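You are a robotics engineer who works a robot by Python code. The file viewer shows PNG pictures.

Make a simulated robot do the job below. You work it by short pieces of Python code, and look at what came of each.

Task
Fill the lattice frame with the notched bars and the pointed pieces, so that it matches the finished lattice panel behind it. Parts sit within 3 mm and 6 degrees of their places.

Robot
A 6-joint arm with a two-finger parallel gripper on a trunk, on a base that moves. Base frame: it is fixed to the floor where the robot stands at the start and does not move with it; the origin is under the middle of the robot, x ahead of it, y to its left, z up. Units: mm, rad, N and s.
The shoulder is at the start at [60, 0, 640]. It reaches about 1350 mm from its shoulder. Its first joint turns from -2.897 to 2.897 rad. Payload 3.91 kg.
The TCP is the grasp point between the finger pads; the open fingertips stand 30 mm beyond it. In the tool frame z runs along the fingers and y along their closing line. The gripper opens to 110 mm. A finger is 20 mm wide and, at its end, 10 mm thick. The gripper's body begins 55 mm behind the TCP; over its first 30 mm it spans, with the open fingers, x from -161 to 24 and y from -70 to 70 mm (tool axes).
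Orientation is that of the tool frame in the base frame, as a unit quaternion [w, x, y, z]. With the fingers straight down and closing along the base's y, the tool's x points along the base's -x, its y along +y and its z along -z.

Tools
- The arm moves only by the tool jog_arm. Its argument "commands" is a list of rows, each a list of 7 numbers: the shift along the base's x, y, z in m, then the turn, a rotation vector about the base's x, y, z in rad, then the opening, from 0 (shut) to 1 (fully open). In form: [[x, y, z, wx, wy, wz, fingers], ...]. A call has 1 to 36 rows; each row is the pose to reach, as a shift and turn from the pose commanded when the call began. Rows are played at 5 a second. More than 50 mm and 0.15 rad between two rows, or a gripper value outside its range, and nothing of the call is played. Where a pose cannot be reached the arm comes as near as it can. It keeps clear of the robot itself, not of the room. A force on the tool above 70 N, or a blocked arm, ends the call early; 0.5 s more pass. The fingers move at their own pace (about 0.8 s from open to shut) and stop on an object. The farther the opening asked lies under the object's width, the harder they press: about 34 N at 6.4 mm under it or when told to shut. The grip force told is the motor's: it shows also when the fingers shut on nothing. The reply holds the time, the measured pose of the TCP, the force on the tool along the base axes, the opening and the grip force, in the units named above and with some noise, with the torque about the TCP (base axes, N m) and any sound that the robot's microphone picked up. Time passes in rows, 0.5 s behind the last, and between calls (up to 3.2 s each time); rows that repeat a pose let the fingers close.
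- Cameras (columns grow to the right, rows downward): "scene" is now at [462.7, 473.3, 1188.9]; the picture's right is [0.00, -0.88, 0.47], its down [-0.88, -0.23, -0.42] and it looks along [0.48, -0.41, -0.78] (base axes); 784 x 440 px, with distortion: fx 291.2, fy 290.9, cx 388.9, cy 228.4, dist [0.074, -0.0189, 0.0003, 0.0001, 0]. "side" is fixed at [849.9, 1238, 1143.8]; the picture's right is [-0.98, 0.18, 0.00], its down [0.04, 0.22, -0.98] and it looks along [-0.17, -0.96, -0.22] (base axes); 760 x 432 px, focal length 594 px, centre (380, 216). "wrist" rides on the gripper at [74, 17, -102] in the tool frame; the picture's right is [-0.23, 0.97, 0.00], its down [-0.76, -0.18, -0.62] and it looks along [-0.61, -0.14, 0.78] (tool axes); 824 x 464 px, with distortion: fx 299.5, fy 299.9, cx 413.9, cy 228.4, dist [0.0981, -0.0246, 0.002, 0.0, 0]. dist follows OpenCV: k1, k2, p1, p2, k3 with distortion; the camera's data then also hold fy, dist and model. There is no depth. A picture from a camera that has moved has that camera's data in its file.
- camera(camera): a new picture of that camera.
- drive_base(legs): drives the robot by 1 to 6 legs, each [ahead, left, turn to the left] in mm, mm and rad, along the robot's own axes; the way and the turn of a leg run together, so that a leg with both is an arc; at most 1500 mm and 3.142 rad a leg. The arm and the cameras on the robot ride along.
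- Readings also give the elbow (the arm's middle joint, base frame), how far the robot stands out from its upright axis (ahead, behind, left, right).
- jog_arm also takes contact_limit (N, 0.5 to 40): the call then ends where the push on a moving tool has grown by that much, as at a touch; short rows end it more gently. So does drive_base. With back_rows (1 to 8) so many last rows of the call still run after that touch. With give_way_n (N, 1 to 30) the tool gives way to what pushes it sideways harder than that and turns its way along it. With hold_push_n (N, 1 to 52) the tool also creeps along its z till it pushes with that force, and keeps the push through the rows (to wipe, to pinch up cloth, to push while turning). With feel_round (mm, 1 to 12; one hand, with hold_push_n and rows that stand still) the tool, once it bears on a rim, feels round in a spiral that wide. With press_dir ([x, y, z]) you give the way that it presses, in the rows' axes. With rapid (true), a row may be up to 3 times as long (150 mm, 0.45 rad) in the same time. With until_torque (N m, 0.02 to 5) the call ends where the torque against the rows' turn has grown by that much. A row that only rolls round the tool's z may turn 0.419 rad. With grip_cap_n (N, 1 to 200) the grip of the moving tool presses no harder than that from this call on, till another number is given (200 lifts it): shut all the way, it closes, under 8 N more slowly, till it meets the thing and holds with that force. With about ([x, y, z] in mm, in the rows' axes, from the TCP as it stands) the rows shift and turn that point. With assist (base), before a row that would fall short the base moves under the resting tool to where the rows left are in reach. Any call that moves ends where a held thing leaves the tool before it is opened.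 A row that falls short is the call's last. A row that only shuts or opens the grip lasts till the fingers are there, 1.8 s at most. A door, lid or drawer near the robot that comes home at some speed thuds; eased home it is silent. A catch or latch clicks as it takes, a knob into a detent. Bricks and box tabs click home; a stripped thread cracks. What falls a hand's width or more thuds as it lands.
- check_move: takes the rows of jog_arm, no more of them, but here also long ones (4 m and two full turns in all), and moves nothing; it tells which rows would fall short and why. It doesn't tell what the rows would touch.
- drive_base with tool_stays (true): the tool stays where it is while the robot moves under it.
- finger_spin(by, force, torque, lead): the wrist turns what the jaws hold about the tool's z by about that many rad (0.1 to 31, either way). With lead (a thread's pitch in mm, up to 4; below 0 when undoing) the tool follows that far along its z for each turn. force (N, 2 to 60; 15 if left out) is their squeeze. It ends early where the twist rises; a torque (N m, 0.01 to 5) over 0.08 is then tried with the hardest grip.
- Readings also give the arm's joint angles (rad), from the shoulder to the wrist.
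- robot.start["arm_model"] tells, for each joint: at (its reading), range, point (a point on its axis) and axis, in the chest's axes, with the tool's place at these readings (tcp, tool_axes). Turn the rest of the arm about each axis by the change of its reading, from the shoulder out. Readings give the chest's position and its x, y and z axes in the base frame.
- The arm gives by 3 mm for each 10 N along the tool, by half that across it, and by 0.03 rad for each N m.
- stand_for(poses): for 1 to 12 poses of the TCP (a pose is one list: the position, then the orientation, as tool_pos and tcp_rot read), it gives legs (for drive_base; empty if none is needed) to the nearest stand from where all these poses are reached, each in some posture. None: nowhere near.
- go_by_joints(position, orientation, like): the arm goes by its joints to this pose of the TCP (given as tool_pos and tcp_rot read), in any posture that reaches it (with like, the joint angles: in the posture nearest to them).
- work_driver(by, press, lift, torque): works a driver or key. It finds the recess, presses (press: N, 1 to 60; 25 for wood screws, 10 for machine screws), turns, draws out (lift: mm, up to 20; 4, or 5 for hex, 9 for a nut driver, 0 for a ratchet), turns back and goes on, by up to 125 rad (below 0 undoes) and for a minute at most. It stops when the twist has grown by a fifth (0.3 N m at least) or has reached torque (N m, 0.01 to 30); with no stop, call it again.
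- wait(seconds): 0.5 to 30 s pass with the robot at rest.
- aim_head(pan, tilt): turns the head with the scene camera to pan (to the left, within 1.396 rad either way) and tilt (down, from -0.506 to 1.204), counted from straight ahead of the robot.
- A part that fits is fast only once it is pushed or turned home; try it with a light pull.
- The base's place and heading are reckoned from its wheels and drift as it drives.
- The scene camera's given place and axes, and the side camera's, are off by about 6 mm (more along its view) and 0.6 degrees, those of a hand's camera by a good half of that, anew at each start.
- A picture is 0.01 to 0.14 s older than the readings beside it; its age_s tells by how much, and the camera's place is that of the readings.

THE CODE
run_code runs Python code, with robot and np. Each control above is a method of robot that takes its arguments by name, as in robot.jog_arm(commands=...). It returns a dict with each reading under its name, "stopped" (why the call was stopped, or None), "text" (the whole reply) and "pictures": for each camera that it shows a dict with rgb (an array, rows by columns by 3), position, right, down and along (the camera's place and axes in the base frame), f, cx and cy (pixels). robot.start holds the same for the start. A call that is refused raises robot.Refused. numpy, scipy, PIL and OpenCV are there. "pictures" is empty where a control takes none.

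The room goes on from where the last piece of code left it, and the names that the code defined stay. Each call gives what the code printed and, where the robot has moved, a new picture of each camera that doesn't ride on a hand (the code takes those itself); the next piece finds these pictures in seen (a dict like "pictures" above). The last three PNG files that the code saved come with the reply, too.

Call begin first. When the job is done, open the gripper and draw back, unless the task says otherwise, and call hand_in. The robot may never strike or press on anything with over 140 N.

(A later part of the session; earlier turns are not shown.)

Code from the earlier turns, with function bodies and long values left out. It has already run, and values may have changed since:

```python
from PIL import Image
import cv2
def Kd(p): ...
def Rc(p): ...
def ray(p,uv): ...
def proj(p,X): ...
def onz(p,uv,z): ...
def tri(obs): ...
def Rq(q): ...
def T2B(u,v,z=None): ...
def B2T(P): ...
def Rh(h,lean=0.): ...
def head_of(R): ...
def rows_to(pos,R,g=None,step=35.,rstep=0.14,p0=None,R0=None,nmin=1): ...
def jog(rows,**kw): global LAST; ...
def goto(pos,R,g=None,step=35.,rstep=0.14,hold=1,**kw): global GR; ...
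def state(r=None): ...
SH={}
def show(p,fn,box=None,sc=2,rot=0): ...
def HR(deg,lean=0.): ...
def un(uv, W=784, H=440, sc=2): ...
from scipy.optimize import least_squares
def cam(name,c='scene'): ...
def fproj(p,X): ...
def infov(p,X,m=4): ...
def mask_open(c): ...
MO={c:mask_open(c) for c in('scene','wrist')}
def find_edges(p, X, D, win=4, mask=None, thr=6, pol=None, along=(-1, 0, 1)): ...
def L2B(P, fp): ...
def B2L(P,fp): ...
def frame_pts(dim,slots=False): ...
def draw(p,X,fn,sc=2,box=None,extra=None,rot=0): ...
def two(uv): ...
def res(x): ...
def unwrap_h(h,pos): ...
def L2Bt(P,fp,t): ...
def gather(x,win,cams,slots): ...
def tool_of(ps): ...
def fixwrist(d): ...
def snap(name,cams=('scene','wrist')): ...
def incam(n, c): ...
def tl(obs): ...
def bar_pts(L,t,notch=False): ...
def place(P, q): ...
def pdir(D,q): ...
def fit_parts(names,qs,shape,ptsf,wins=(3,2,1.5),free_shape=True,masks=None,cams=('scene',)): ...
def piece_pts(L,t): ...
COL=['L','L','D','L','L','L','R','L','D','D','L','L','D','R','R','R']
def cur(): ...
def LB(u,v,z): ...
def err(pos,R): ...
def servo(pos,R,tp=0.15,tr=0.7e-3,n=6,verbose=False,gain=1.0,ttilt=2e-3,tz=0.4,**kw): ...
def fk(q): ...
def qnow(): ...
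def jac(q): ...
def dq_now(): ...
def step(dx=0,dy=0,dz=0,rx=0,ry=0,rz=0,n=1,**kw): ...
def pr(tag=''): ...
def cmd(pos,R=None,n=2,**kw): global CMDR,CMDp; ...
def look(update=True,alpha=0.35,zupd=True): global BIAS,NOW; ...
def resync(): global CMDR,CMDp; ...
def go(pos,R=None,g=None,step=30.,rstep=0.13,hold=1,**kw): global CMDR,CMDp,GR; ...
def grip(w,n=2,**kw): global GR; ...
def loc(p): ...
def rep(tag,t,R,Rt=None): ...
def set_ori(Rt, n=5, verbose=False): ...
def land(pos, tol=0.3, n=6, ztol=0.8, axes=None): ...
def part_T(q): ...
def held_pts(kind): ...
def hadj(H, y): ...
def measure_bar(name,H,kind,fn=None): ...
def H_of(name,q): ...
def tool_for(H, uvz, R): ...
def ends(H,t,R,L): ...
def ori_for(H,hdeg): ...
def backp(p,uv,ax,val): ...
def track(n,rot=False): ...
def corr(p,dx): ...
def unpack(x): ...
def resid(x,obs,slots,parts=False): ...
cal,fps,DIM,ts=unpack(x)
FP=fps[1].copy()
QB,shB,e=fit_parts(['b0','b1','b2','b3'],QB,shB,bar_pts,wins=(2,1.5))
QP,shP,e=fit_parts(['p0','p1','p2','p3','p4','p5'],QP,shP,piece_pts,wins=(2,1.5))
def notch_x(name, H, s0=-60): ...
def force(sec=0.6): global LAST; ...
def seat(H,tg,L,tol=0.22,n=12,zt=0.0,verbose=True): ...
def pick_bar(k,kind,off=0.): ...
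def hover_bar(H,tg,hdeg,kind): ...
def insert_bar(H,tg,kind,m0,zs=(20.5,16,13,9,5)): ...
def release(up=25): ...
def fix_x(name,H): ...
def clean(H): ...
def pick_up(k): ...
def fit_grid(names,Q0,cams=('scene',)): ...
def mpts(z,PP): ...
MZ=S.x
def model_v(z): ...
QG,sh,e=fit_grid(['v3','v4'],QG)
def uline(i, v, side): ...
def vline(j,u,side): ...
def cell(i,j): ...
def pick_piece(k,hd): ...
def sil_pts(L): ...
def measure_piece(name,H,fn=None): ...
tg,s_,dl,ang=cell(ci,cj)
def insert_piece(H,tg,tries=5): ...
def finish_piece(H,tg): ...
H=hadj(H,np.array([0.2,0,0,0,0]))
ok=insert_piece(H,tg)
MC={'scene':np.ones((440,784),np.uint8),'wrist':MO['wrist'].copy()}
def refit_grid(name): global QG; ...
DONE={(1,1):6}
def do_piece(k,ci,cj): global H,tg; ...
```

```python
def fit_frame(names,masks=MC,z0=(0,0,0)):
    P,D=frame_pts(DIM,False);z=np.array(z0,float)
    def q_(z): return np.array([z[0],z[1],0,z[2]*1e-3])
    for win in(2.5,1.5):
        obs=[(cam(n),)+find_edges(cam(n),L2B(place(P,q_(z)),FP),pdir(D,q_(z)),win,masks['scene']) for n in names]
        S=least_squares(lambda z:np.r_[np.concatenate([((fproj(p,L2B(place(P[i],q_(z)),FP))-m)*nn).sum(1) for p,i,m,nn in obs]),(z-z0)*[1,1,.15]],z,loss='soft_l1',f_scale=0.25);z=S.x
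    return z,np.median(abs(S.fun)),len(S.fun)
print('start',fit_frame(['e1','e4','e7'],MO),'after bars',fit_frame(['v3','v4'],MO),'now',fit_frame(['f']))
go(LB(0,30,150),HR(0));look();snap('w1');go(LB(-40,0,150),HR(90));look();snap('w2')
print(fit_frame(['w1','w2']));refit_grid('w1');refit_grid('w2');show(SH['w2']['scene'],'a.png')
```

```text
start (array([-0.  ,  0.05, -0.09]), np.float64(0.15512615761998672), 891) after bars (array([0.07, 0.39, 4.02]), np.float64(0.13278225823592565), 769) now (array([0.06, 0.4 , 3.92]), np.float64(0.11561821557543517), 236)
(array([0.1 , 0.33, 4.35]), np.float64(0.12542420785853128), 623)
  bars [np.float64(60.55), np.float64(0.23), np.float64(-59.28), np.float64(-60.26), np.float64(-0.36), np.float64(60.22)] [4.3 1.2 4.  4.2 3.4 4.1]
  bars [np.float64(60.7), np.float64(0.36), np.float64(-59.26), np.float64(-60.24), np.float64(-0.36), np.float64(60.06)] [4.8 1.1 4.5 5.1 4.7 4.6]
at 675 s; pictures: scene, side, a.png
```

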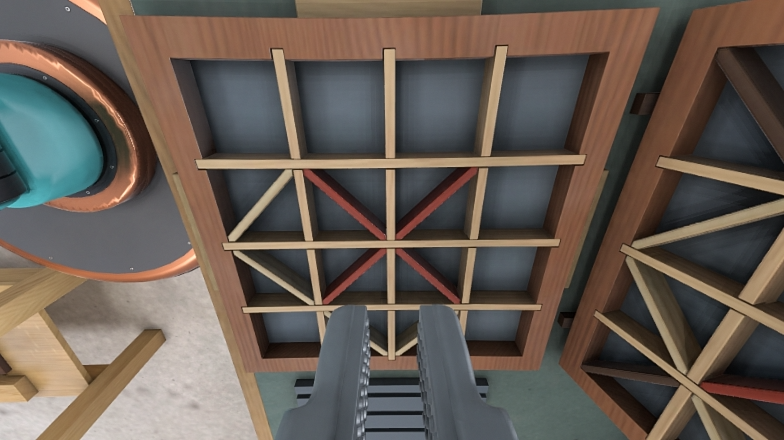

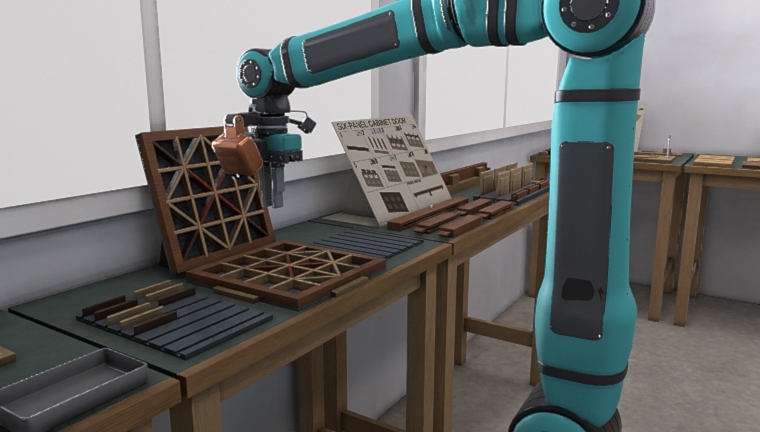

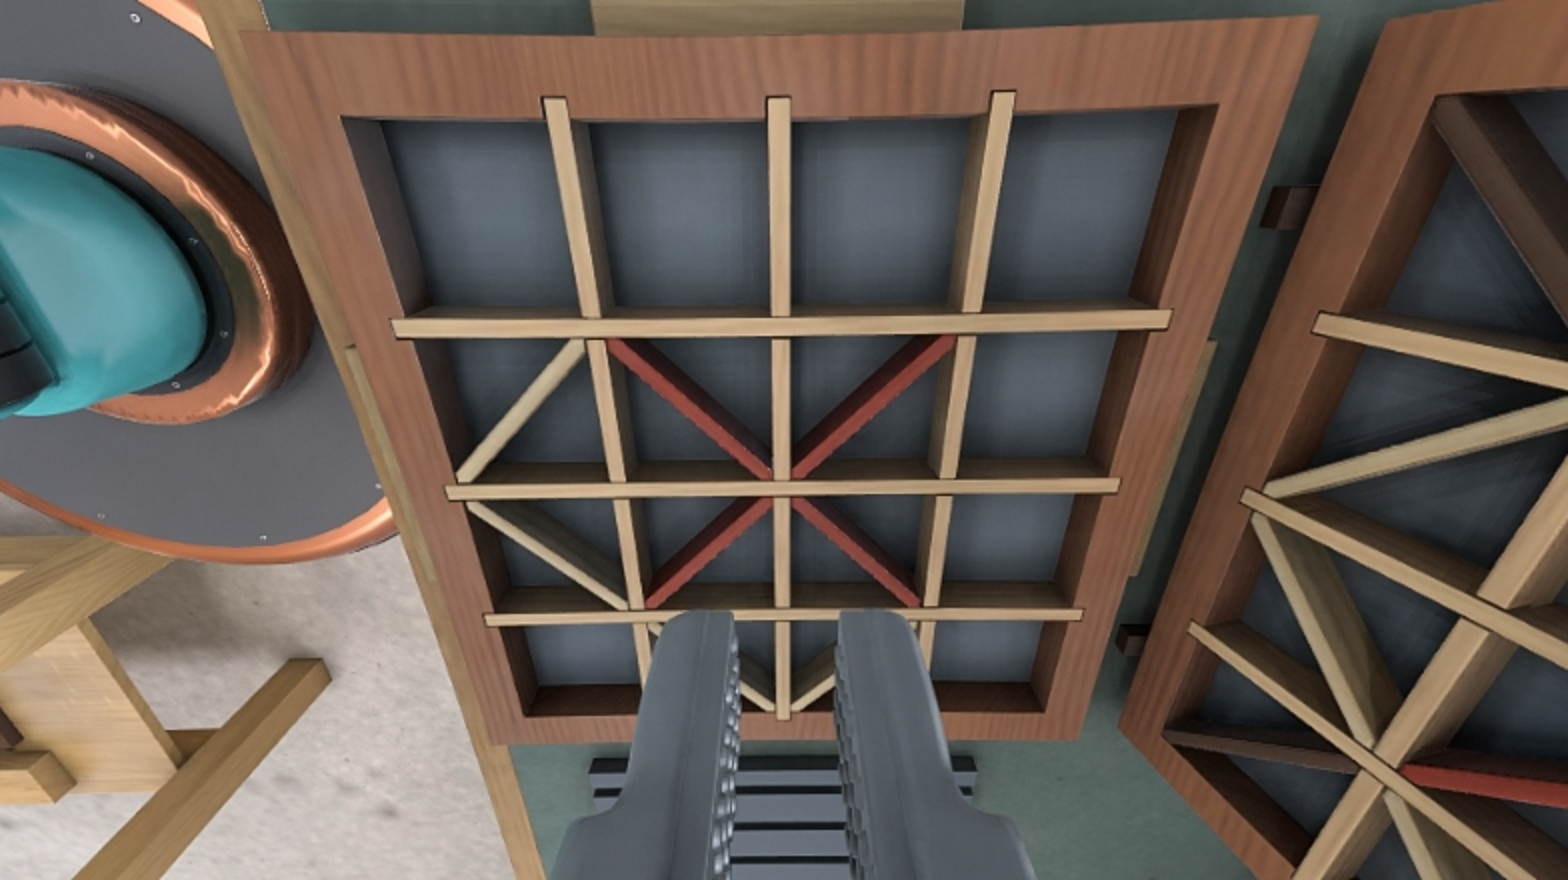

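```python
FZ=fit_frame(['w1','w2'])[0]
def uline(i,v,side):
    if i in(0,4): return (-117. if i==0 else 117.)+FZ[0]-v*FZ[2]*1e-3
    q=QG[3+i-1];return q[0]-(v-q[1])*(q[3]-np.pi/2)+3*side
def vline(j,u,side):
    if j in(0,4): return (-117. if j==0 else 117.)+FZ[1]+u*FZ[2]*1e-3
    q=QG[3-j];return q[1]+(u-q[0])*q[3]+3*side
_rg=refit_grid
def refit_grid(name):
    global FZ
    _rg(name);z,e,n=fit_frame([name],z0=tuple(FZ))
    if n>60 and abs(z-FZ)[:2].max()<1: FZ=z
    print('  frame',z,n)
for k,ci,cj in((11,0,1),(10,0,2),(12,0,0),(2,3,0)): do_piece(k,ci,cj)
go(LB(-40,0,150),HR(90));look();snap('f');show(SH['f']['scene'],'b.png')
```

```text
piece 11 L -> cell 0 1 heading 45
round at [-309.35   20.83   20.82] rot err [-2.06  0.04  3.18] F [-0.2   0.22 -0.2 ] w 14.9 gf 0.1
 before (array([-0.12, -0.15,  0.  ,  0.  , -5.88, 74.46]), [51, 12], np.float64(0.14857683139186775))
lift at [-310.44   21.84   70.32] rot err [-2.88  0.15  3.16] F [ 0.5   0.19 -0.4 ] w 4.7 gf 33.5
 lifted [ 0.17 -0.04  0.    0.   -3.43 74.78] [52, 14] 0.1320531821673499 H [-0.62  0.   20.6 ] bias of the measure -0.11995511029434064
  bars [np.float64(60.64), np.float64(0.21), np.float64(-59.32), np.float64(-60.31), np.float64(-0.38), np.float64(60.14)] [4.3 1.  4.1 4.1 4.  4.1]
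  frame [-0.1   0.34  3.96] 135
  above at [-89.64 -28.75  62.12] rot err [ 1.5  -1.39 -0.97] F [-0.42  0.16 -0.4 ] w 4.7 gf 34.2
  inhand [ 0.34  0.09  0.    0.    2.15 75.13] [ 0.32  0.08  0.    0.    1.59 75.23] diag 76.14
  z 16.3 off [-0.05 -0.15] bottom -1.43 F [-0.41  0.06  0.23]
  z 13 off [ 0.   -0.51] bottom -4.73 F [-0.9  -0.17  0.36]
  z 8 off [ 0.72 -0.41] bottom -10.42 F [-0.79 -0.21  0.64]
  z 4 off [ 0.03 -0.09] bottom -13.72 F [-0.71 -0.47  0.42]
  down: off [-0.02 -0.43] bottom -18.41 F [-0.22 -0.13  1.06]
piece 10 L -> cell 0 2 heading 135
round at [-310.14   52.83   20.63] rot err [0.75 3.09 1.35] F [-0.43 -0.12  0.4 ] w 14.8 gf 0.0
 before (array([-0.05, -0.15,  0.  ,  0.  , -4.3 , 74.55]), [54, 14], np.float64(0.15550384747890367))
lift at [-308.35   51.87   70.11] rot err [0.03 3.44 1.31] F [0.36 0.05 0.5 ] w 5.1 gf 33.5
 lifted [ 0.11 -0.    0.    0.   -3.6  74.9 ] [53, 14] 0.15465445160497887 H [ 0.19  0.   20.99] bias of the measure -0.05309977334258474
  bars [np.float64(60.65), np.float64(0.39), np.float64(-59.51), np.float64(-60.0), np.float64(-0.29), np.float64(60.17)] [3.9 0.7 5.5 6.7 4.7 4.9]
  frame [-0.01  0.37  4.21] 127
  above at [-90.11  30.53  63.42] rot err [0.49 0.54 3.85] F [-0.37 -0.34 -0.2 ] w 5.1 gf 33.6
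  inhand [ 0.17 -0.05 -0.   -0.   -2.56 74.81] [ 0.22 -0.02 -0.    0.   -1.95 74.91] diag 76.18
  z 16.3 off [-0.23  0.07] bottom -2.12 F [-0.37 -0.1   0.06]
  z 13 off [-0.19 -0.16] bottom -5.55 F [-0.68 -0.25  0.45]
  z 8 off [0.6  0.14] bottom -10.66 F [ 0.01  0.31 -0.44]
  z 4 off [ 0.59 -0.14] bottom -14.06 F [-0.03  0.09  0.28]
  down: off [0.04 0.17] bottom -18.16 F [-0.11  0.32 -0.14]
piece 12 D -> cell 0 0 heading 135
round at [-309.75  -10.83   20.79] rot err [ 3.35 -0.98  0.89] F [0.64 0.04 0.8 ] w 14.8 gf 0.0
 before (array([ 0.06, -0.17,  0.  ,  0.  , -0.24, 74.64]), [54, 9], np.float64(0.168712759613726))
lift at [-309.45   -9.27   70.02] rot err [ 1.91 -1.42  0.77] F [-0.35  0.09 -0.8 ] w 4.7 gf 34.1
 lifted [ 0.08  0.06 -0.   -0.    0.38 74.47] [53, 12] 0.2590779522811437 H [-0.24  0.   20.67] bias of the measure 0.05956655937989374
  bars [np.float64(60.52), np.float64(0.18), np.float64(-59.59), np.float64(-59.81), np.float64(-0.37), np.float64(60.03)] [4.8 1.6 5.5 3.2 4.2 4.5]
  frame [-0.04  0.09  3.82] 234
  above at [-88.52 -90.04  63.26] rot err [-3.32  0.4  -2.14] F [ 0.41 -0.3  -0.2 ] w 4.7 gf 34.1
  inhand [ 0.67  0.02 -0.   -0.    3.64 74.57] [ 0.54 -0.04 -0.   -0.    5.03 74.8 ] diag 76.66
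  z 16.3 off [-0.28 -0.46] bottom -1.26 F [ 0.08 -0.48  0.73]
  z 13 off [ 0.18 -0.29] bottom -4.41 F [-0.33 -0.2  -0.06]
  z 8 off [0.12 0.21] bottom -10.22 F [-0.58 -0.15 -0.1 ]
  z 4 off [-0.1  -0.29] bottom -14.42 F [-0.48 -0.03 -0.31]
  down: off [-0.23 -0.48] bottom -18.35 F [-0.13  0.98  0.46]
piece 2 D -> cell 3 0 heading 45
round at [-220.5    52.71   21.15] rot err [ 0.98 -1.86  0.27] F [-0.81 -0.6   0.9 ] w 14.8 gf 0.1
 before (array([ 0.09, -0.01,  0.  ,  0.  ,  2.42, 74.64]), [54, 10], np.float64(0.20454415967139955))
lift at [-220.62   53.39   70.63] rot err [-0.16 -1.65  0.36] F [0.29 0.13 0.6 ] w 4.7 gf 33.5
 lifted [ 0.22 -0.01 -0.   -0.   -2.31 74.93] [51, 13] 0.45519925475359113 H [ 0.45  0.   21.3 ] bias of the measure 0.08677145312349888
  bars [np.float64(60.52), np.float64(-0.01), np.float64(-59.71), np.float64(-59.81), np.float64(-0.55), np.float64(59.95)] [4.8 1.6 4.7 3.2 3.4 3.3]
  frame [-0.14  0.19  3.6 ] 131
  above at [ 90.43 -89.11  63.59] rot err [ 0.96 -2.32  0.59] F [ 0.29  0.13 -0.5 ] w 4.7 gf 34.0
  inhand [ 0.35  0.07  0.   -0.    0.49 75.09] [ 0.36  0.09 -0.   -0.    0.38 75.03] diag 76.43
  z 16.3 off [0.6  0.07] bottom -0.97 F [-0.44  0.54  1.49]
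  z 13 off [0.07 0.22] bottom -5.53 F [ 0.3  -0.43 -0.18]
  z 8 off [-0.6   0.49] bottom -9.48 F [ 0.12 -0.47  0.07]
  z 4 off [0.06 0.65] bottom -13.76 F [ 0.35 -0.75  0.16]
  down: off [0.08 0.35] bottom -18.02 F [0.38 0.05 0.3 ]
at 793 s; pictures: scene, side, a.png, b.png
```

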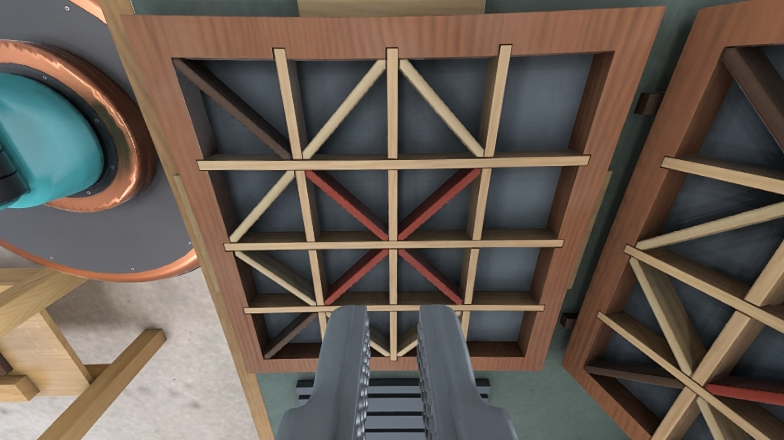

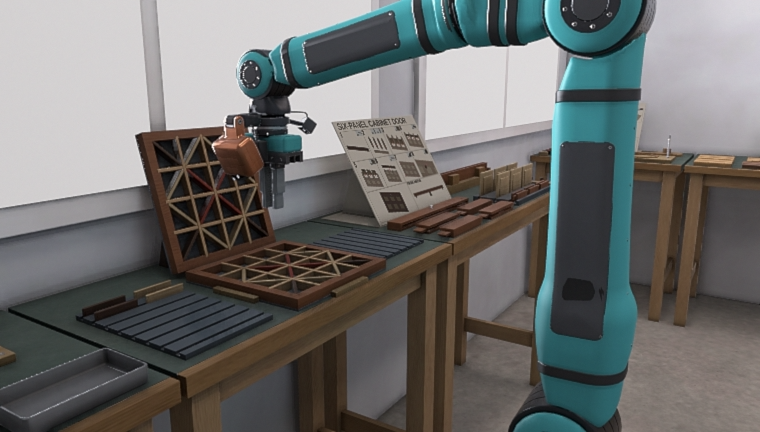

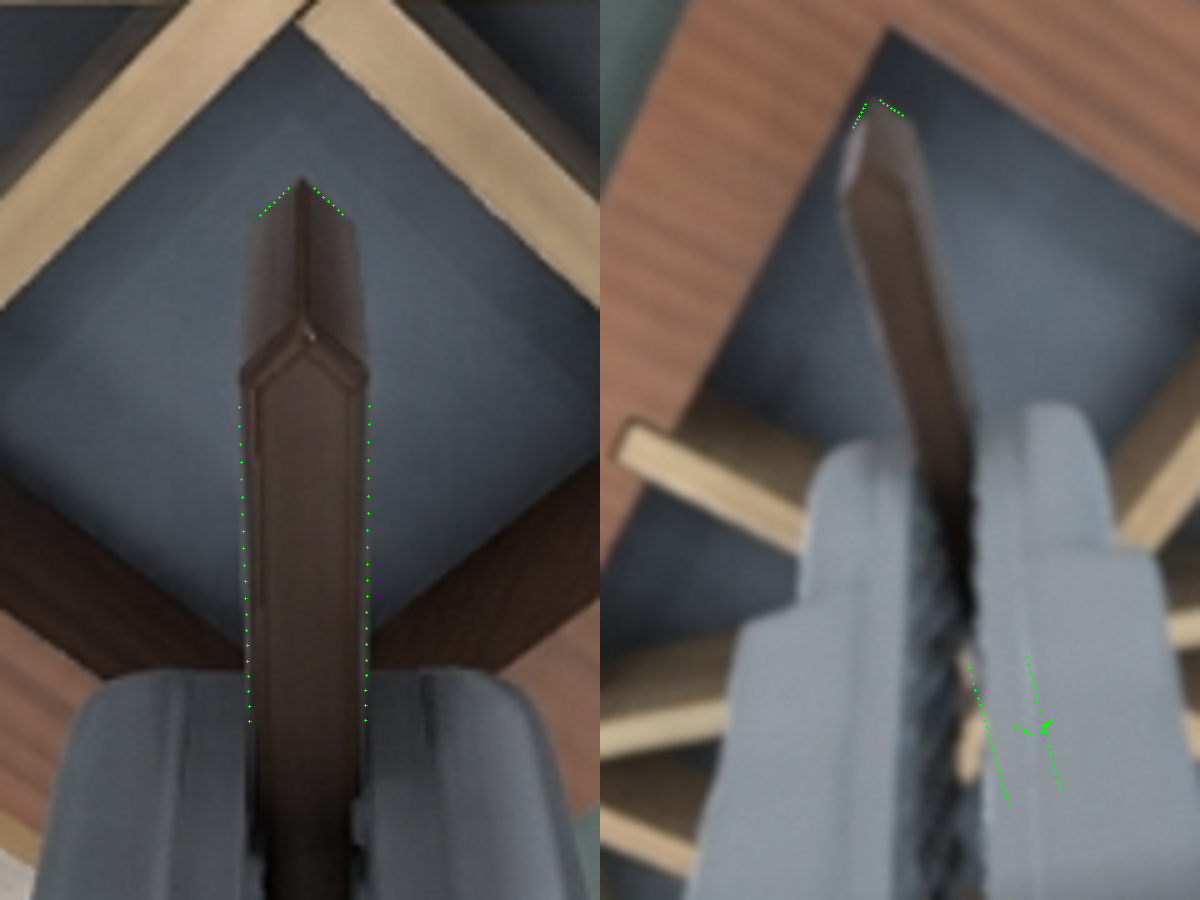

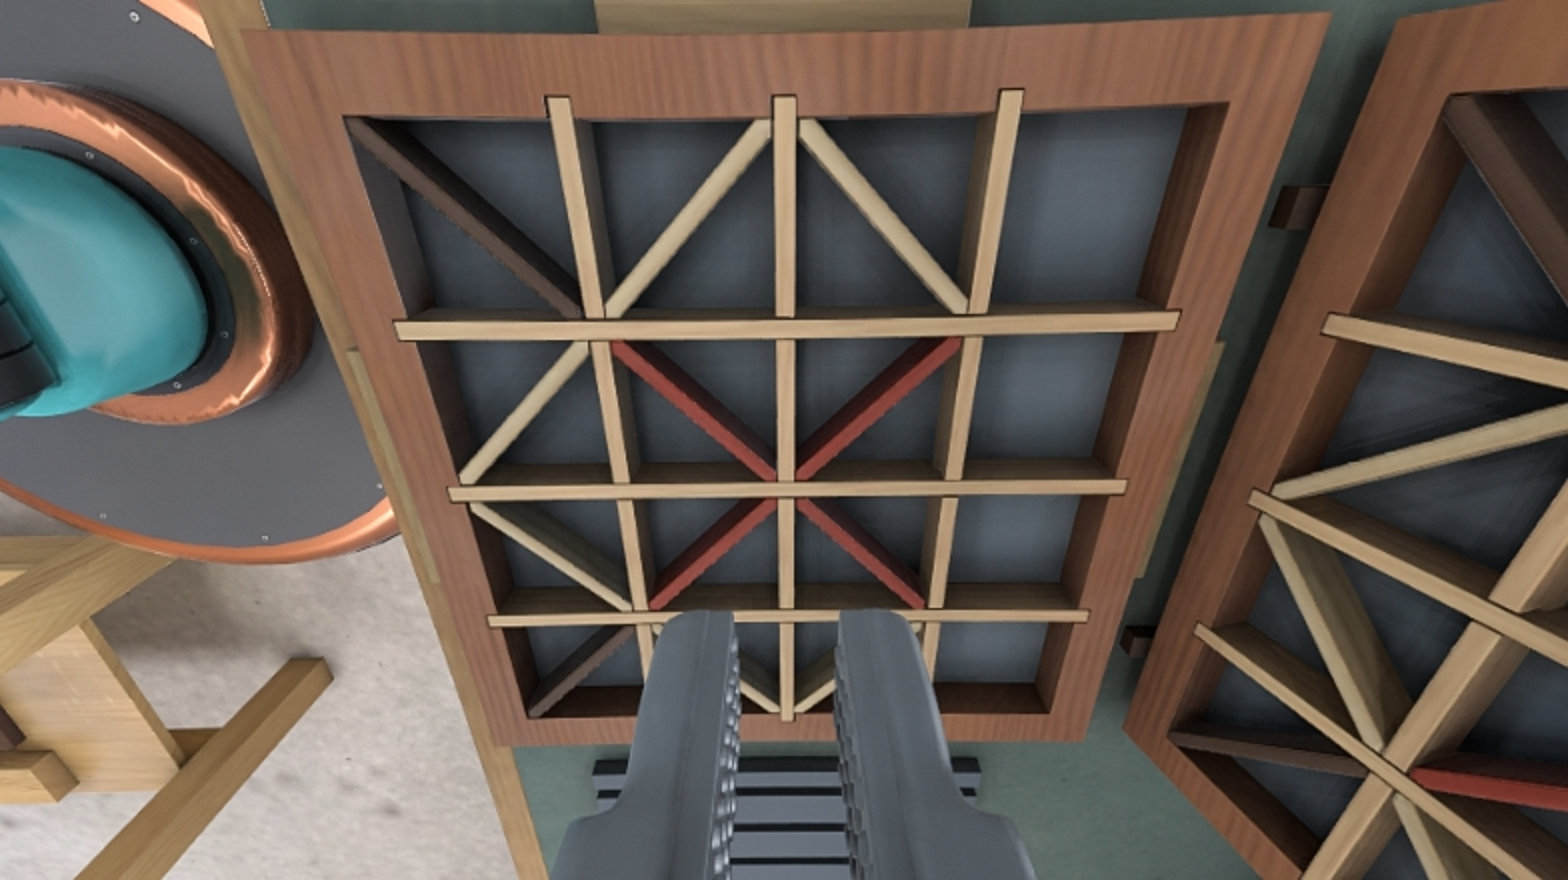

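```python
for k,ci,cj in((0,1,3),(8,3,3)): do_piece(k,ci,cj)
show(SH['f']['scene'],'b.png')
show(robot.camera(camera='side')['pictures']['side'],'a.png',box=(120,100,400,320),sc=4)
```

```text
piece 0 L -> cell 1 3 heading 135
round at [-219.84  116.88   20.99] rot err [ 2.04 -0.98 -0.13] F [ 0.23  0.48 -0.3 ] w 14.8 gf 0.0
 before (array([-0.12, -0.14,  0.  ,  0.  , -4.2 , 74.54]), [53, 14], np.float64(0.15891320262223912))
lift at [-220.71  116.59   69.68] rot err [ 0.3  -0.86 -0.07] F [ 0.71 -0.03  0.6 ] w 4.7 gf 33.3
 lifted [ 0.07 -0.09 -0.   -0.   -4.53 74.37] [54, 14] 0.16217560454380262 H [-0.18  0.   21.94] bias of the measure -0.11863876512973832
  bars [np.float64(60.75), np.float64(0.3), np.float64(-59.71), np.float64(-59.85), np.float64(-0.46), np.float64(59.87)] [3.6 0.7 4.7 2.9 3.8 2.7]
  frame [-0.08  0.32  3.38] 136
  above at [-31.32  91.51  64.06] rot err [ 0.79  0.09 -3.05] F [-0.41  0.3   0.  ] w 4.7 gf 34.4
  inhand [ 0.13 -0.04  0.    0.   -3.88 74.36] [ 0.18 -0.02  0.    0.   -2.67 74.46] diag 75.59
  z 16.3 off [-0.06 -0.05] bottom -1.58 F [0.23 0.2  0.15]
  z 13 off [ 0.   -0.27] bottom -5.09 F [0.32 0.02 0.  ]
  z 8 off [0.57 0.08] bottom -10.32 F [-0.64 -0.33 -0.63]
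  z 4 off [0.1  0.22] bottom -14.18 F [-0.11  0.34 -0.09]
  down: off [-0.06 -0.05] bottom -17.88 F [-0.02 -0.02  0.02]
piece 8 D -> cell 3 3 heading 135
round at [-309.85  116.9    20.85] rot err [ 0.71 -1.96  1.69] F [1.08 0.45 0.6 ] w 14.7 gf 0.1
 before (array([ 0.02, -0.02,  0.  ,  0.  , -0.27, 74.68]), [54, 12], np.float64(0.23584999475277454))
lift at [-308.72  116.96   71.83] rot err [-0.38 -1.61  1.68] F [ 0.14 -0.01  0.1 ] w 4.9 gf 33.8
 lifted [-0.   -0.06 -0.   -0.   -2.58 74.78] [52, 14] 0.547308291079547 H [-0.18  0.   21.55] bias of the measure 0.023374770303108947
  bars [np.float64(60.55), np.float64(0.19), np.float64(-59.71), np.float64(-59.85), np.float64(-0.46), np.float64(59.98)] [4.6 0.6 4.7 2.9 3.8 2.4]
  frame [0.03 0.31 3.  ] 127
  above at [90.62 90.24 63.38] rot err [-4.68  0.83 -2.78] F [ 0.12 -0.43 -0.8 ] w 4.9 gf 33.9
  inhand [ 0.18 -0.01  0.    0.   -1.46 74.75] [-0.14 -0.26 -0.   -0.   -9.   74.3 ] diag 76.13
  z 16.3 off [-0.45  0.23] bottom -2.60 F [-0.1  -0.1   0.21]
  z 13 off [-0.39  0.05] bottom -5.08 F [-0.55  0.22  0.09]
  z 8 off [0.01 0.22] bottom -9.75 F [-2.32 -1.66  1.5 ]
  z 4 off [ 0.15 -0.13] bottom -13.90 F [-0.61  0.46 -0.47]
  down: off [-0.63  0.17] bottom -18.28 F [-0.14 -0.22 -0.13]
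at 850 s; pictures: scene, side, b.png, a.png
```

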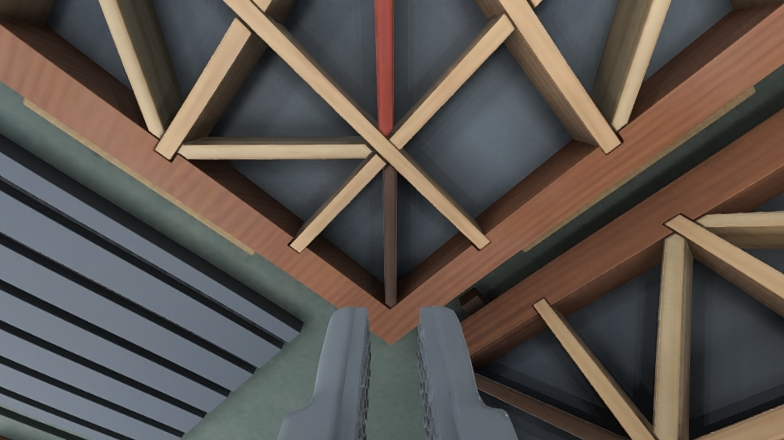

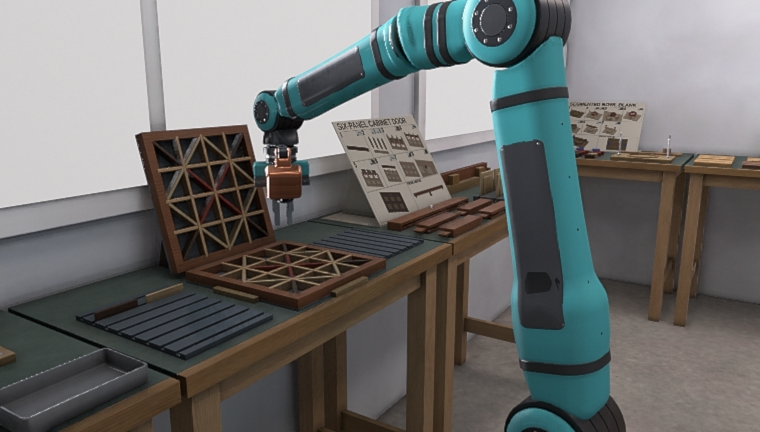

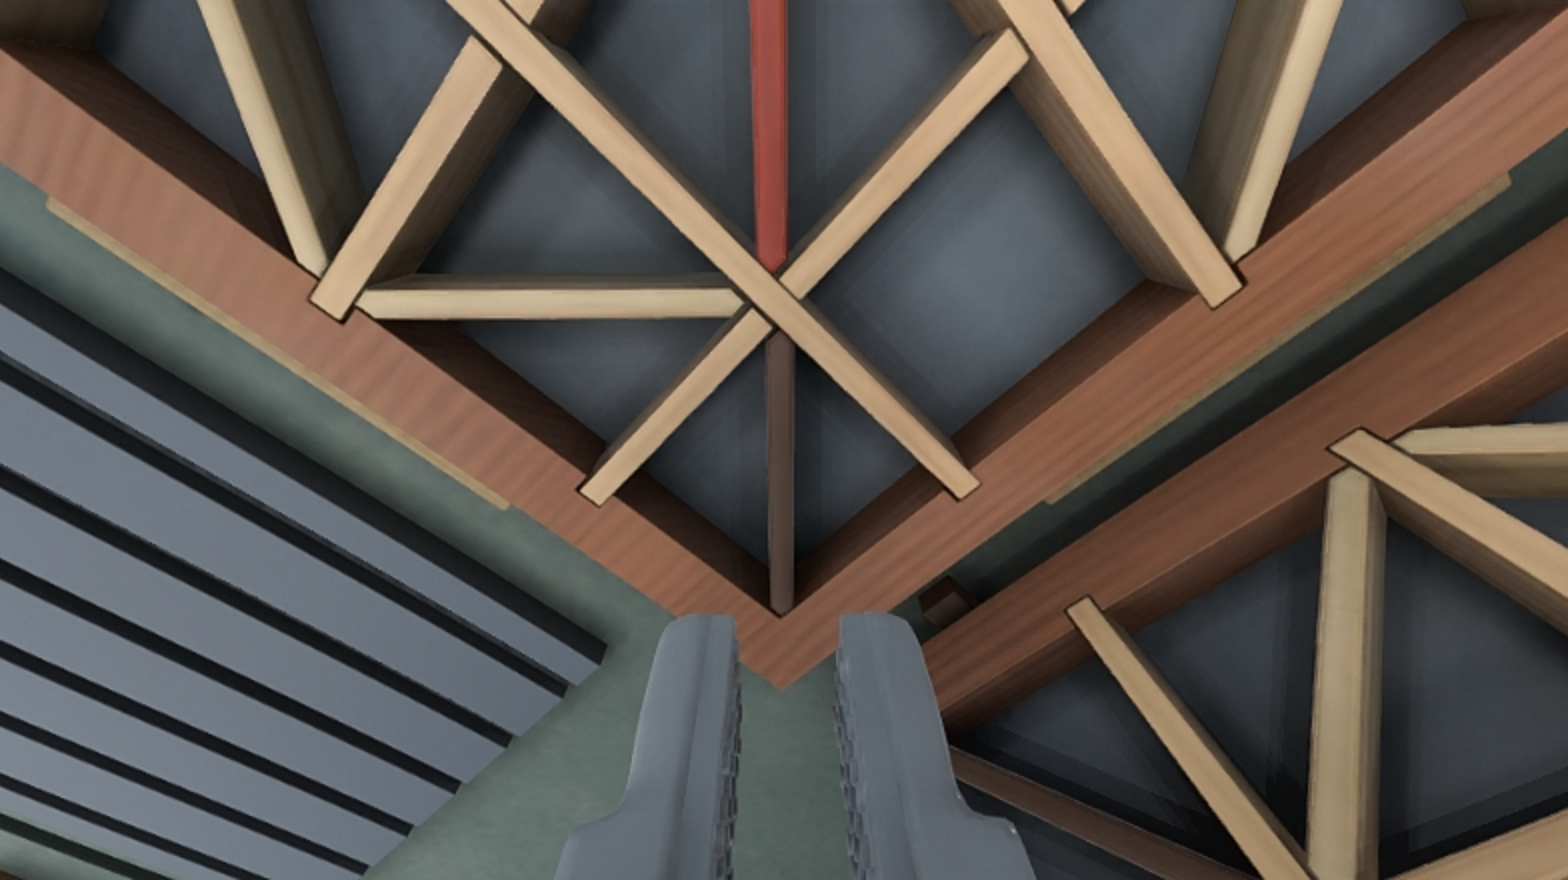

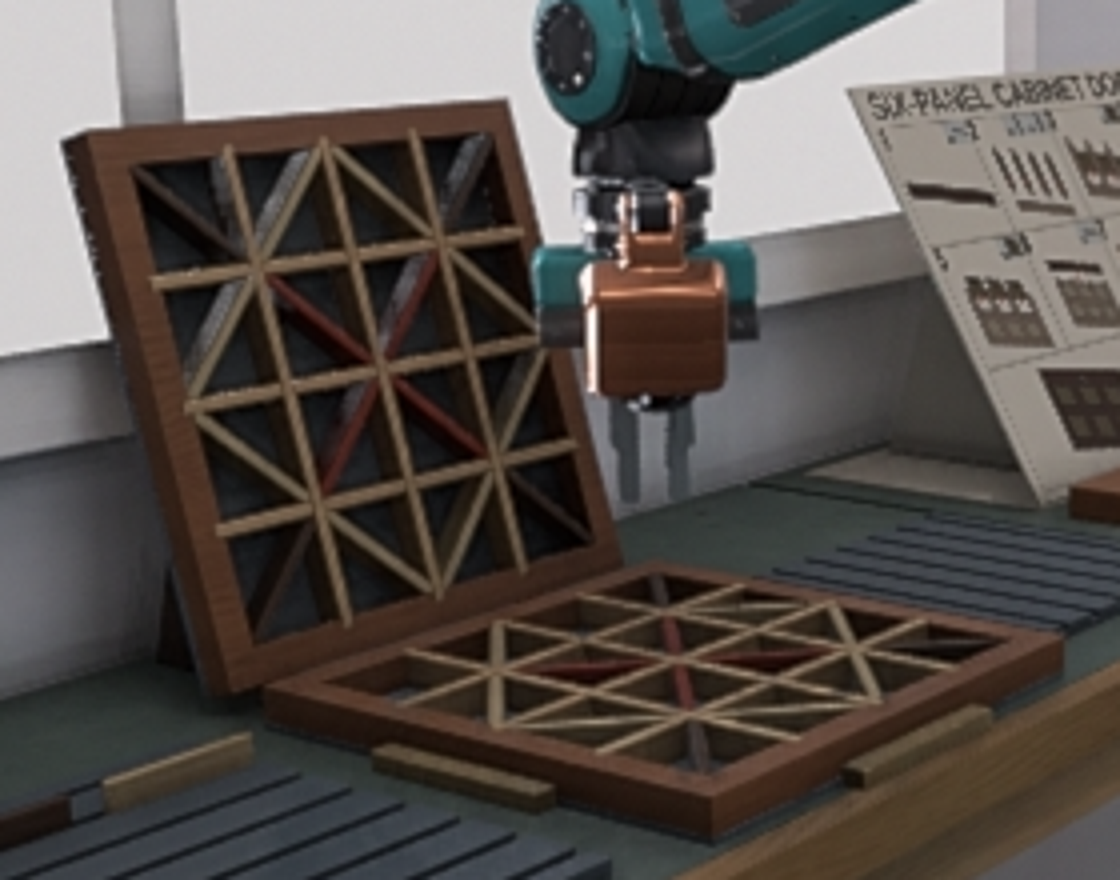

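```python
for k,ci,cj in((1,2,3),(9,0,3)): do_piece(k,ci,cj)
show(SH['f']['scene'],'b.png')
show(robot.camera(camera='side')['pictures']['side'],'a.png',box=(120,100,400,320),sc=4)
```

```text
piece 1 L -> cell 2 3 heading -135
round at [-219.68   84.97   21.6 ] rot err [ 1.44 -0.37  4.27] F [-0.41  0.3  -0.2 ] w 14.7 gf 0.1
 before (array([-0.  , -0.14,  0.  ,  0.  ,  1.13, 74.66]), [54, 11], np.float64(0.12760569320231918))
lift at [-219.33   84.84   70.3 ] rot err [ 0.33 -0.49  4.31] F [ 0.14 -0.01  0.5 ] w 4.8 gf 34.2
 lifted [ 0.24  0.06 -0.   -0.01  2.1  75.1 ] [50, 13] 0.33680663919877984 H [ 0.4   0.   21.55] bias of the measure -0.00221831314046797
  bars [np.float64(60.74), np.float64(0.4), np.float64(-59.71), np.float64(-59.86), np.float64(0.01), np.float64(59.65)] [ 3.8  0.1  4.7  2.3 -0.1  3.8]
  frame [-0.04  0.41  2.81] 139
  above at [29.4  90.66 62.92] rot err [-3.92 -0.74  3.81] F [ 0.84 -0.18 -0.8 ] w 4.8 gf 33.9
  inhand [ 0.22  0.13  0.    0.    4.71 74.93] [ 0.73  0.41  0.   -0.   14.75 76.  ] diag 75.55
  z 16.3 off [0.32 0.02] bottom -1.76 F [-0.01  0.25  0.48]
  z 13 off [ 0.42 -0.25] bottom -5.34 F [ 0.03 -0.21 -0.18]
  z 8 off [-0.28 -0.21] bottom -10.64 F [ 0.15 -0.04  0.26]
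  z 4 off [-0.23 -0.57] bottom -14.74 F [ 0.62 -0.07 -0.79]
  down: off [-0.79 -0.01] bottom -18.25 F [ 0.37 -0.02 -0.13]
piece 9 D -> cell 0 3 heading -135
round at [-310.37   84.83   20.77] rot err [-1.21 -0.82 -3.16] F [-0.54  0.59  0.  ] w 14.7 gf 0.1
 before (array([-0.06, -0.17,  0.  ,  0.  , -1.83, 74.35]), [54, 11], np.float64(0.2439598142866533))
lift at [-309.25   84.     69.75] rot err [-3.33 -1.26 -3.07] F [ 0.64  0.04 -0.3 ] w 4.8 gf 34.0
 lifted [ 0.31 -0.28 -0.   -0.01 -5.45 74.52] [50, 12] 0.5991097711413123 H [-0.37  0.   21.73] bias of the measure -0.057515472995668615
  bars [np.float64(60.61), np.float64(0.49), np.float64(-59.71), np.float64(-59.93), np.float64(0.01), np.float64(59.65)] [ 2.1  0.5  4.7  3.2 -0.1  3.8]
  frame [-0.06  0.41  2.98] 122
  above at [-91.66  89.96  62.68] rot err [-1.58 -1.79  0.86] F [ 0.04 -0.64 -0.6 ] w 4.8 gf 33.9
  inhand [ 0.1  -0.19 -0.   -0.   -1.24 73.56] [ 0.72  0.49 -0.   -0.   20.5  75.42] diag 76.28
  z 16.3 off [0.25 0.24] bottom -1.39 F [-0.42 -1.24  0.88]
  z 13 off [ 0.31 -0.21] bottom -4.37 F [-0.22 -0.05  0.18]
  z 8 off [ 0.37 -0.42] bottom -9.87 F [-0.21  0.02  0.01]
  z 4 off [-0.32 -0.11] bottom -14.07 F [-0.24 -0.03 -0.01]
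  down: off [-0.39 -0.24] bottom -18.85 F [0.1  0.43 1.1 ]
at 917 s; pictures: scene, side, b.png, a.png
```

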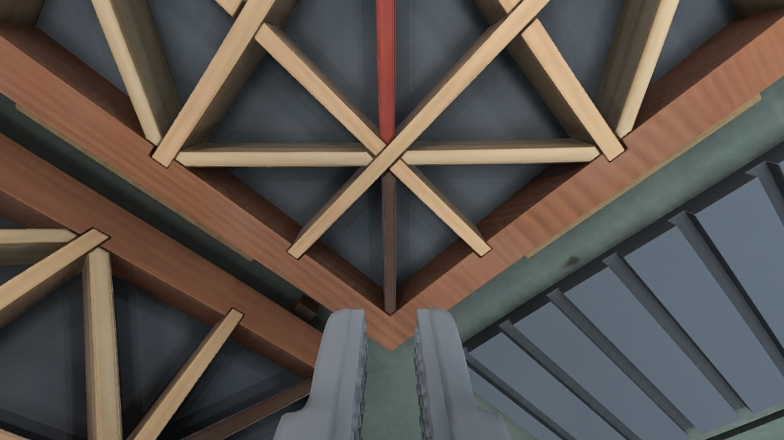

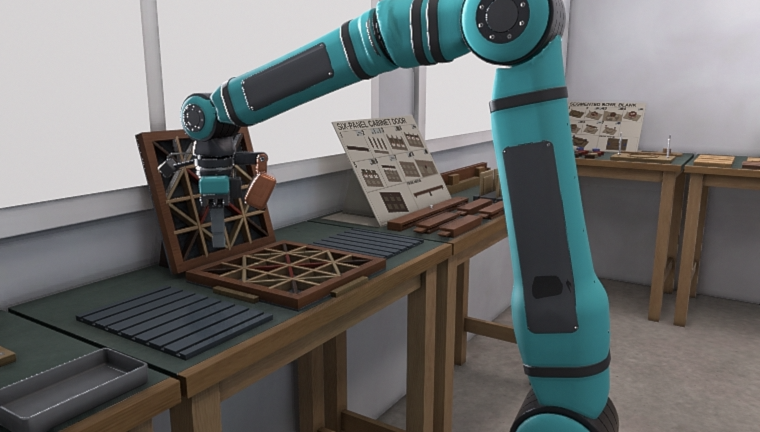

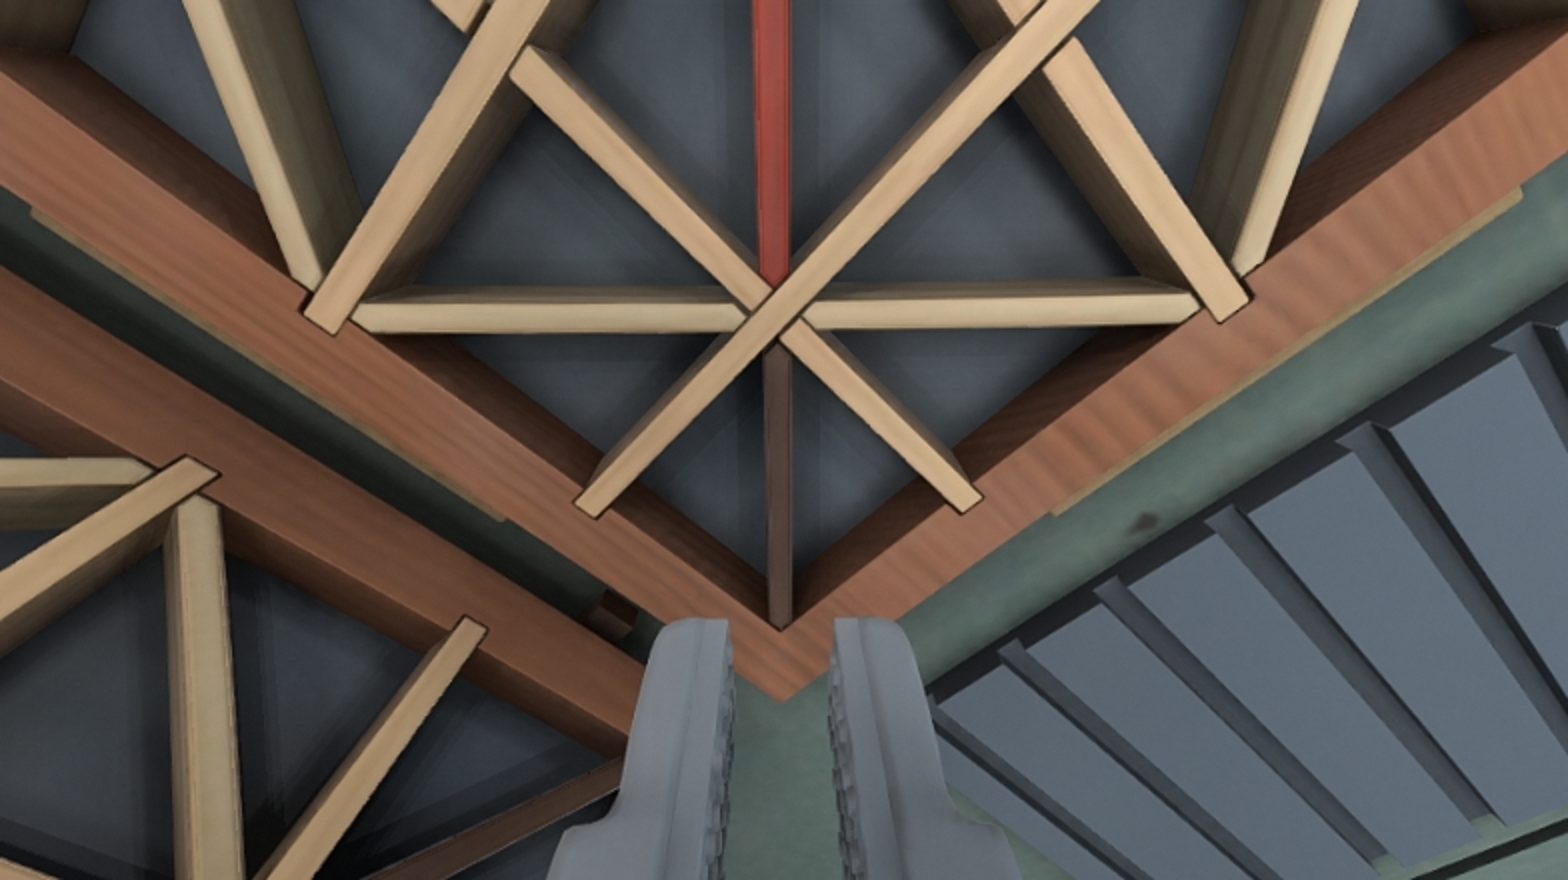

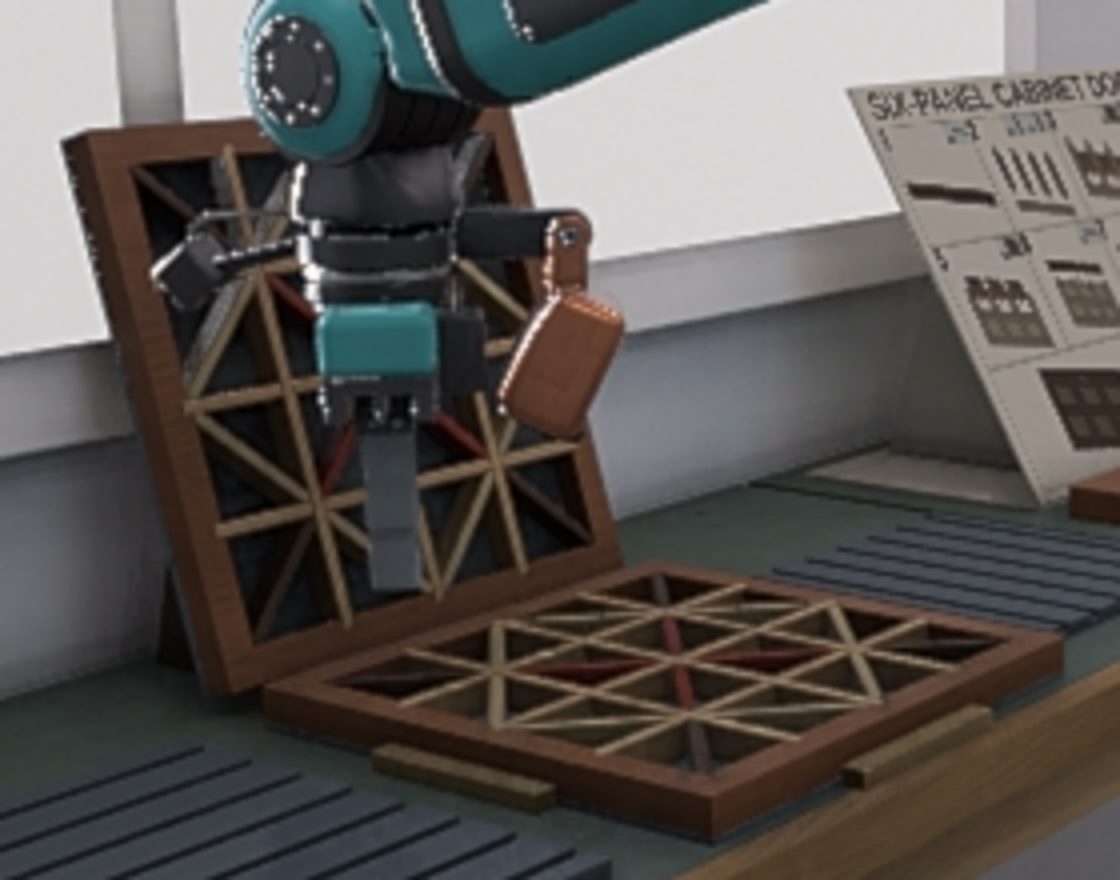

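```python
go(LB(-60,10,120));go(LB(45,0,160),HR(-90),g=1.0);look();snap('z1')
go(LB(0,35,165),HR(0));look();snap('z2');go(LB(-45,0,160),HR(90));look();snap('z3');go(LB(-40,-45,170),HR(140));look();snap('z4')
ZN=['z1','z2','z3','z4'];FZ=fit_frame(ZN,MO,z0=tuple(FZ))[0];print('frame',FZ)
def inframe(q):
    a=FZ[2]*1e-3;d=q[:2]-FZ[:2];return np.array([d[0]*np.cos(a)+d[1]*np.sin(a),-d[0]*np.sin(a)+d[1]*np.cos(a),q[2],q[3]-a])
nom=[(0,60,0,0),(0,0,0,0),(0,-60,0,0),(-60,0,0,np.pi/2),(0,0,0,np.pi/2),(60,0,0,np.pi/2)]
for q,n0 in zip(QG,nom):
    Q,_,e=fit_parts(ZN,[q],shB,bar_pts,wins=(2.5,1.5),free_shape=False);d=inframe(Q[0])-n0;print('bar',n0[:2],'off',d[:3],'deg %.2f'%np.degrees(d[3]),'res %.2f'%e)
for j in range(4):
    for i in range(4):
        c,s_,_,ang=cell(i,j);Q,_,e=fit_parts(ZN,[(c[0],c[1],-0.36,ang)],shP,piece_pts,wins=(2.5,1.5),free_shape=False)
        d=inframe(Q[0])-(-90+60*i,-90+60*j,-0.36,s_*np.pi/4);print('cell',i,j,COL[DONE[(i,j)]],'off',d[:3],'deg %.2f'%np.degrees(d[3]),'res %.2f'%e)
g=np.linspace(-140,140,700);UU,VV=np.meshgrid(g,g[::-1]);PP=np.c_[UU.ravel(),VV.ravel()]
def rect(p,X): 
    uv=fproj(p,X).astype(np.float32);return cv2.remap(p['rgb'],uv[:,0].reshape(700,700),uv[:,1].reshape(700,700),cv2.INTER_CUBIC)
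go(LB(0,40,230),HR(0));look();snap('z5')
Image.fromarray(np.hstack([rect(cam('z5'),L2B(np.c_[PP,np.zeros(len(PP))],FP)),rect(cam('m1'),mpts(MZ,PP))])).save('a.png')
show(SH['z3']['scene'],'b.png')
```

```text
frame [0.02 0.38 3.12]
bar (0, 60) off [ 0.01 -0.18 -0.  ] deg 0.06 res 0.08
bar (0, 0) off [-0.03  0.02 -0.  ] deg -0.17 res 0.14
bar (0, -60) off [-0.12  0.44 -0.  ] deg 0.02 res 0.11
bar (-60, 0) off [ 0.17  0.03 -0.  ] deg 0.02 res 0.09
bar (0, 0) off [-0.37  0.02 -0.  ] deg 0.02 res 0.10
bar (60, 0) off [-0.09  0.02 -0.  ] deg -0.08 res 0.09
cell 0 0 D off [-0.55 -0.88  0.  ] deg -0.49 res 0.29
cell 1 0 L off [-0.77  0.46  0.  ] deg -0.32 res 0.16
cell 2 0 L off [-0.33  0.18  0.  ] deg -0.42 res 0.14
cell 3 0 D off [ 0.87 -0.27  0.  ] deg -0.25 res 0.26
cell 0 1 L off [-0.26  0.09  0.  ] deg -0.03 res 0.17
cell 1 1 R off [-0.24  0.11  0.  ] deg 0.01 res 0.22
cell 2 1 R off [ 0.01 -0.08  0.  ] deg -0.22 res 0.18
cell 3 1 L off [-0.41 -0.49  0.  ] deg -0.50 res 0.13
cell 0 2 L off [-0.36  0.11  0.  ] deg -0.32 res 0.11
cell 1 2 R off [-0.42  0.18  0.  ] deg -0.35 res 0.19
cell 2 2 R off [0.64 0.56 0.  ] deg -0.32 res 0.19
cell 3 2 L off [-0.48  0.28  0.  ] deg 0.04 res 0.12
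cell 0 3 D off [-0.99  0.62  0.  ] deg -0.15 res 0.20
cell 1 3 L off [-0.32  0.1   0.  ] deg -0.11 res 0.11
cell 2 3 L off [-0.48 -0.05 -0.  ] deg -0.05 res 0.11
cell 3 3 D off [0.31 0.87 0.  ] deg -0.36 res 0.32
at 933 s; pictures: scene, side, a.png, b.png
```

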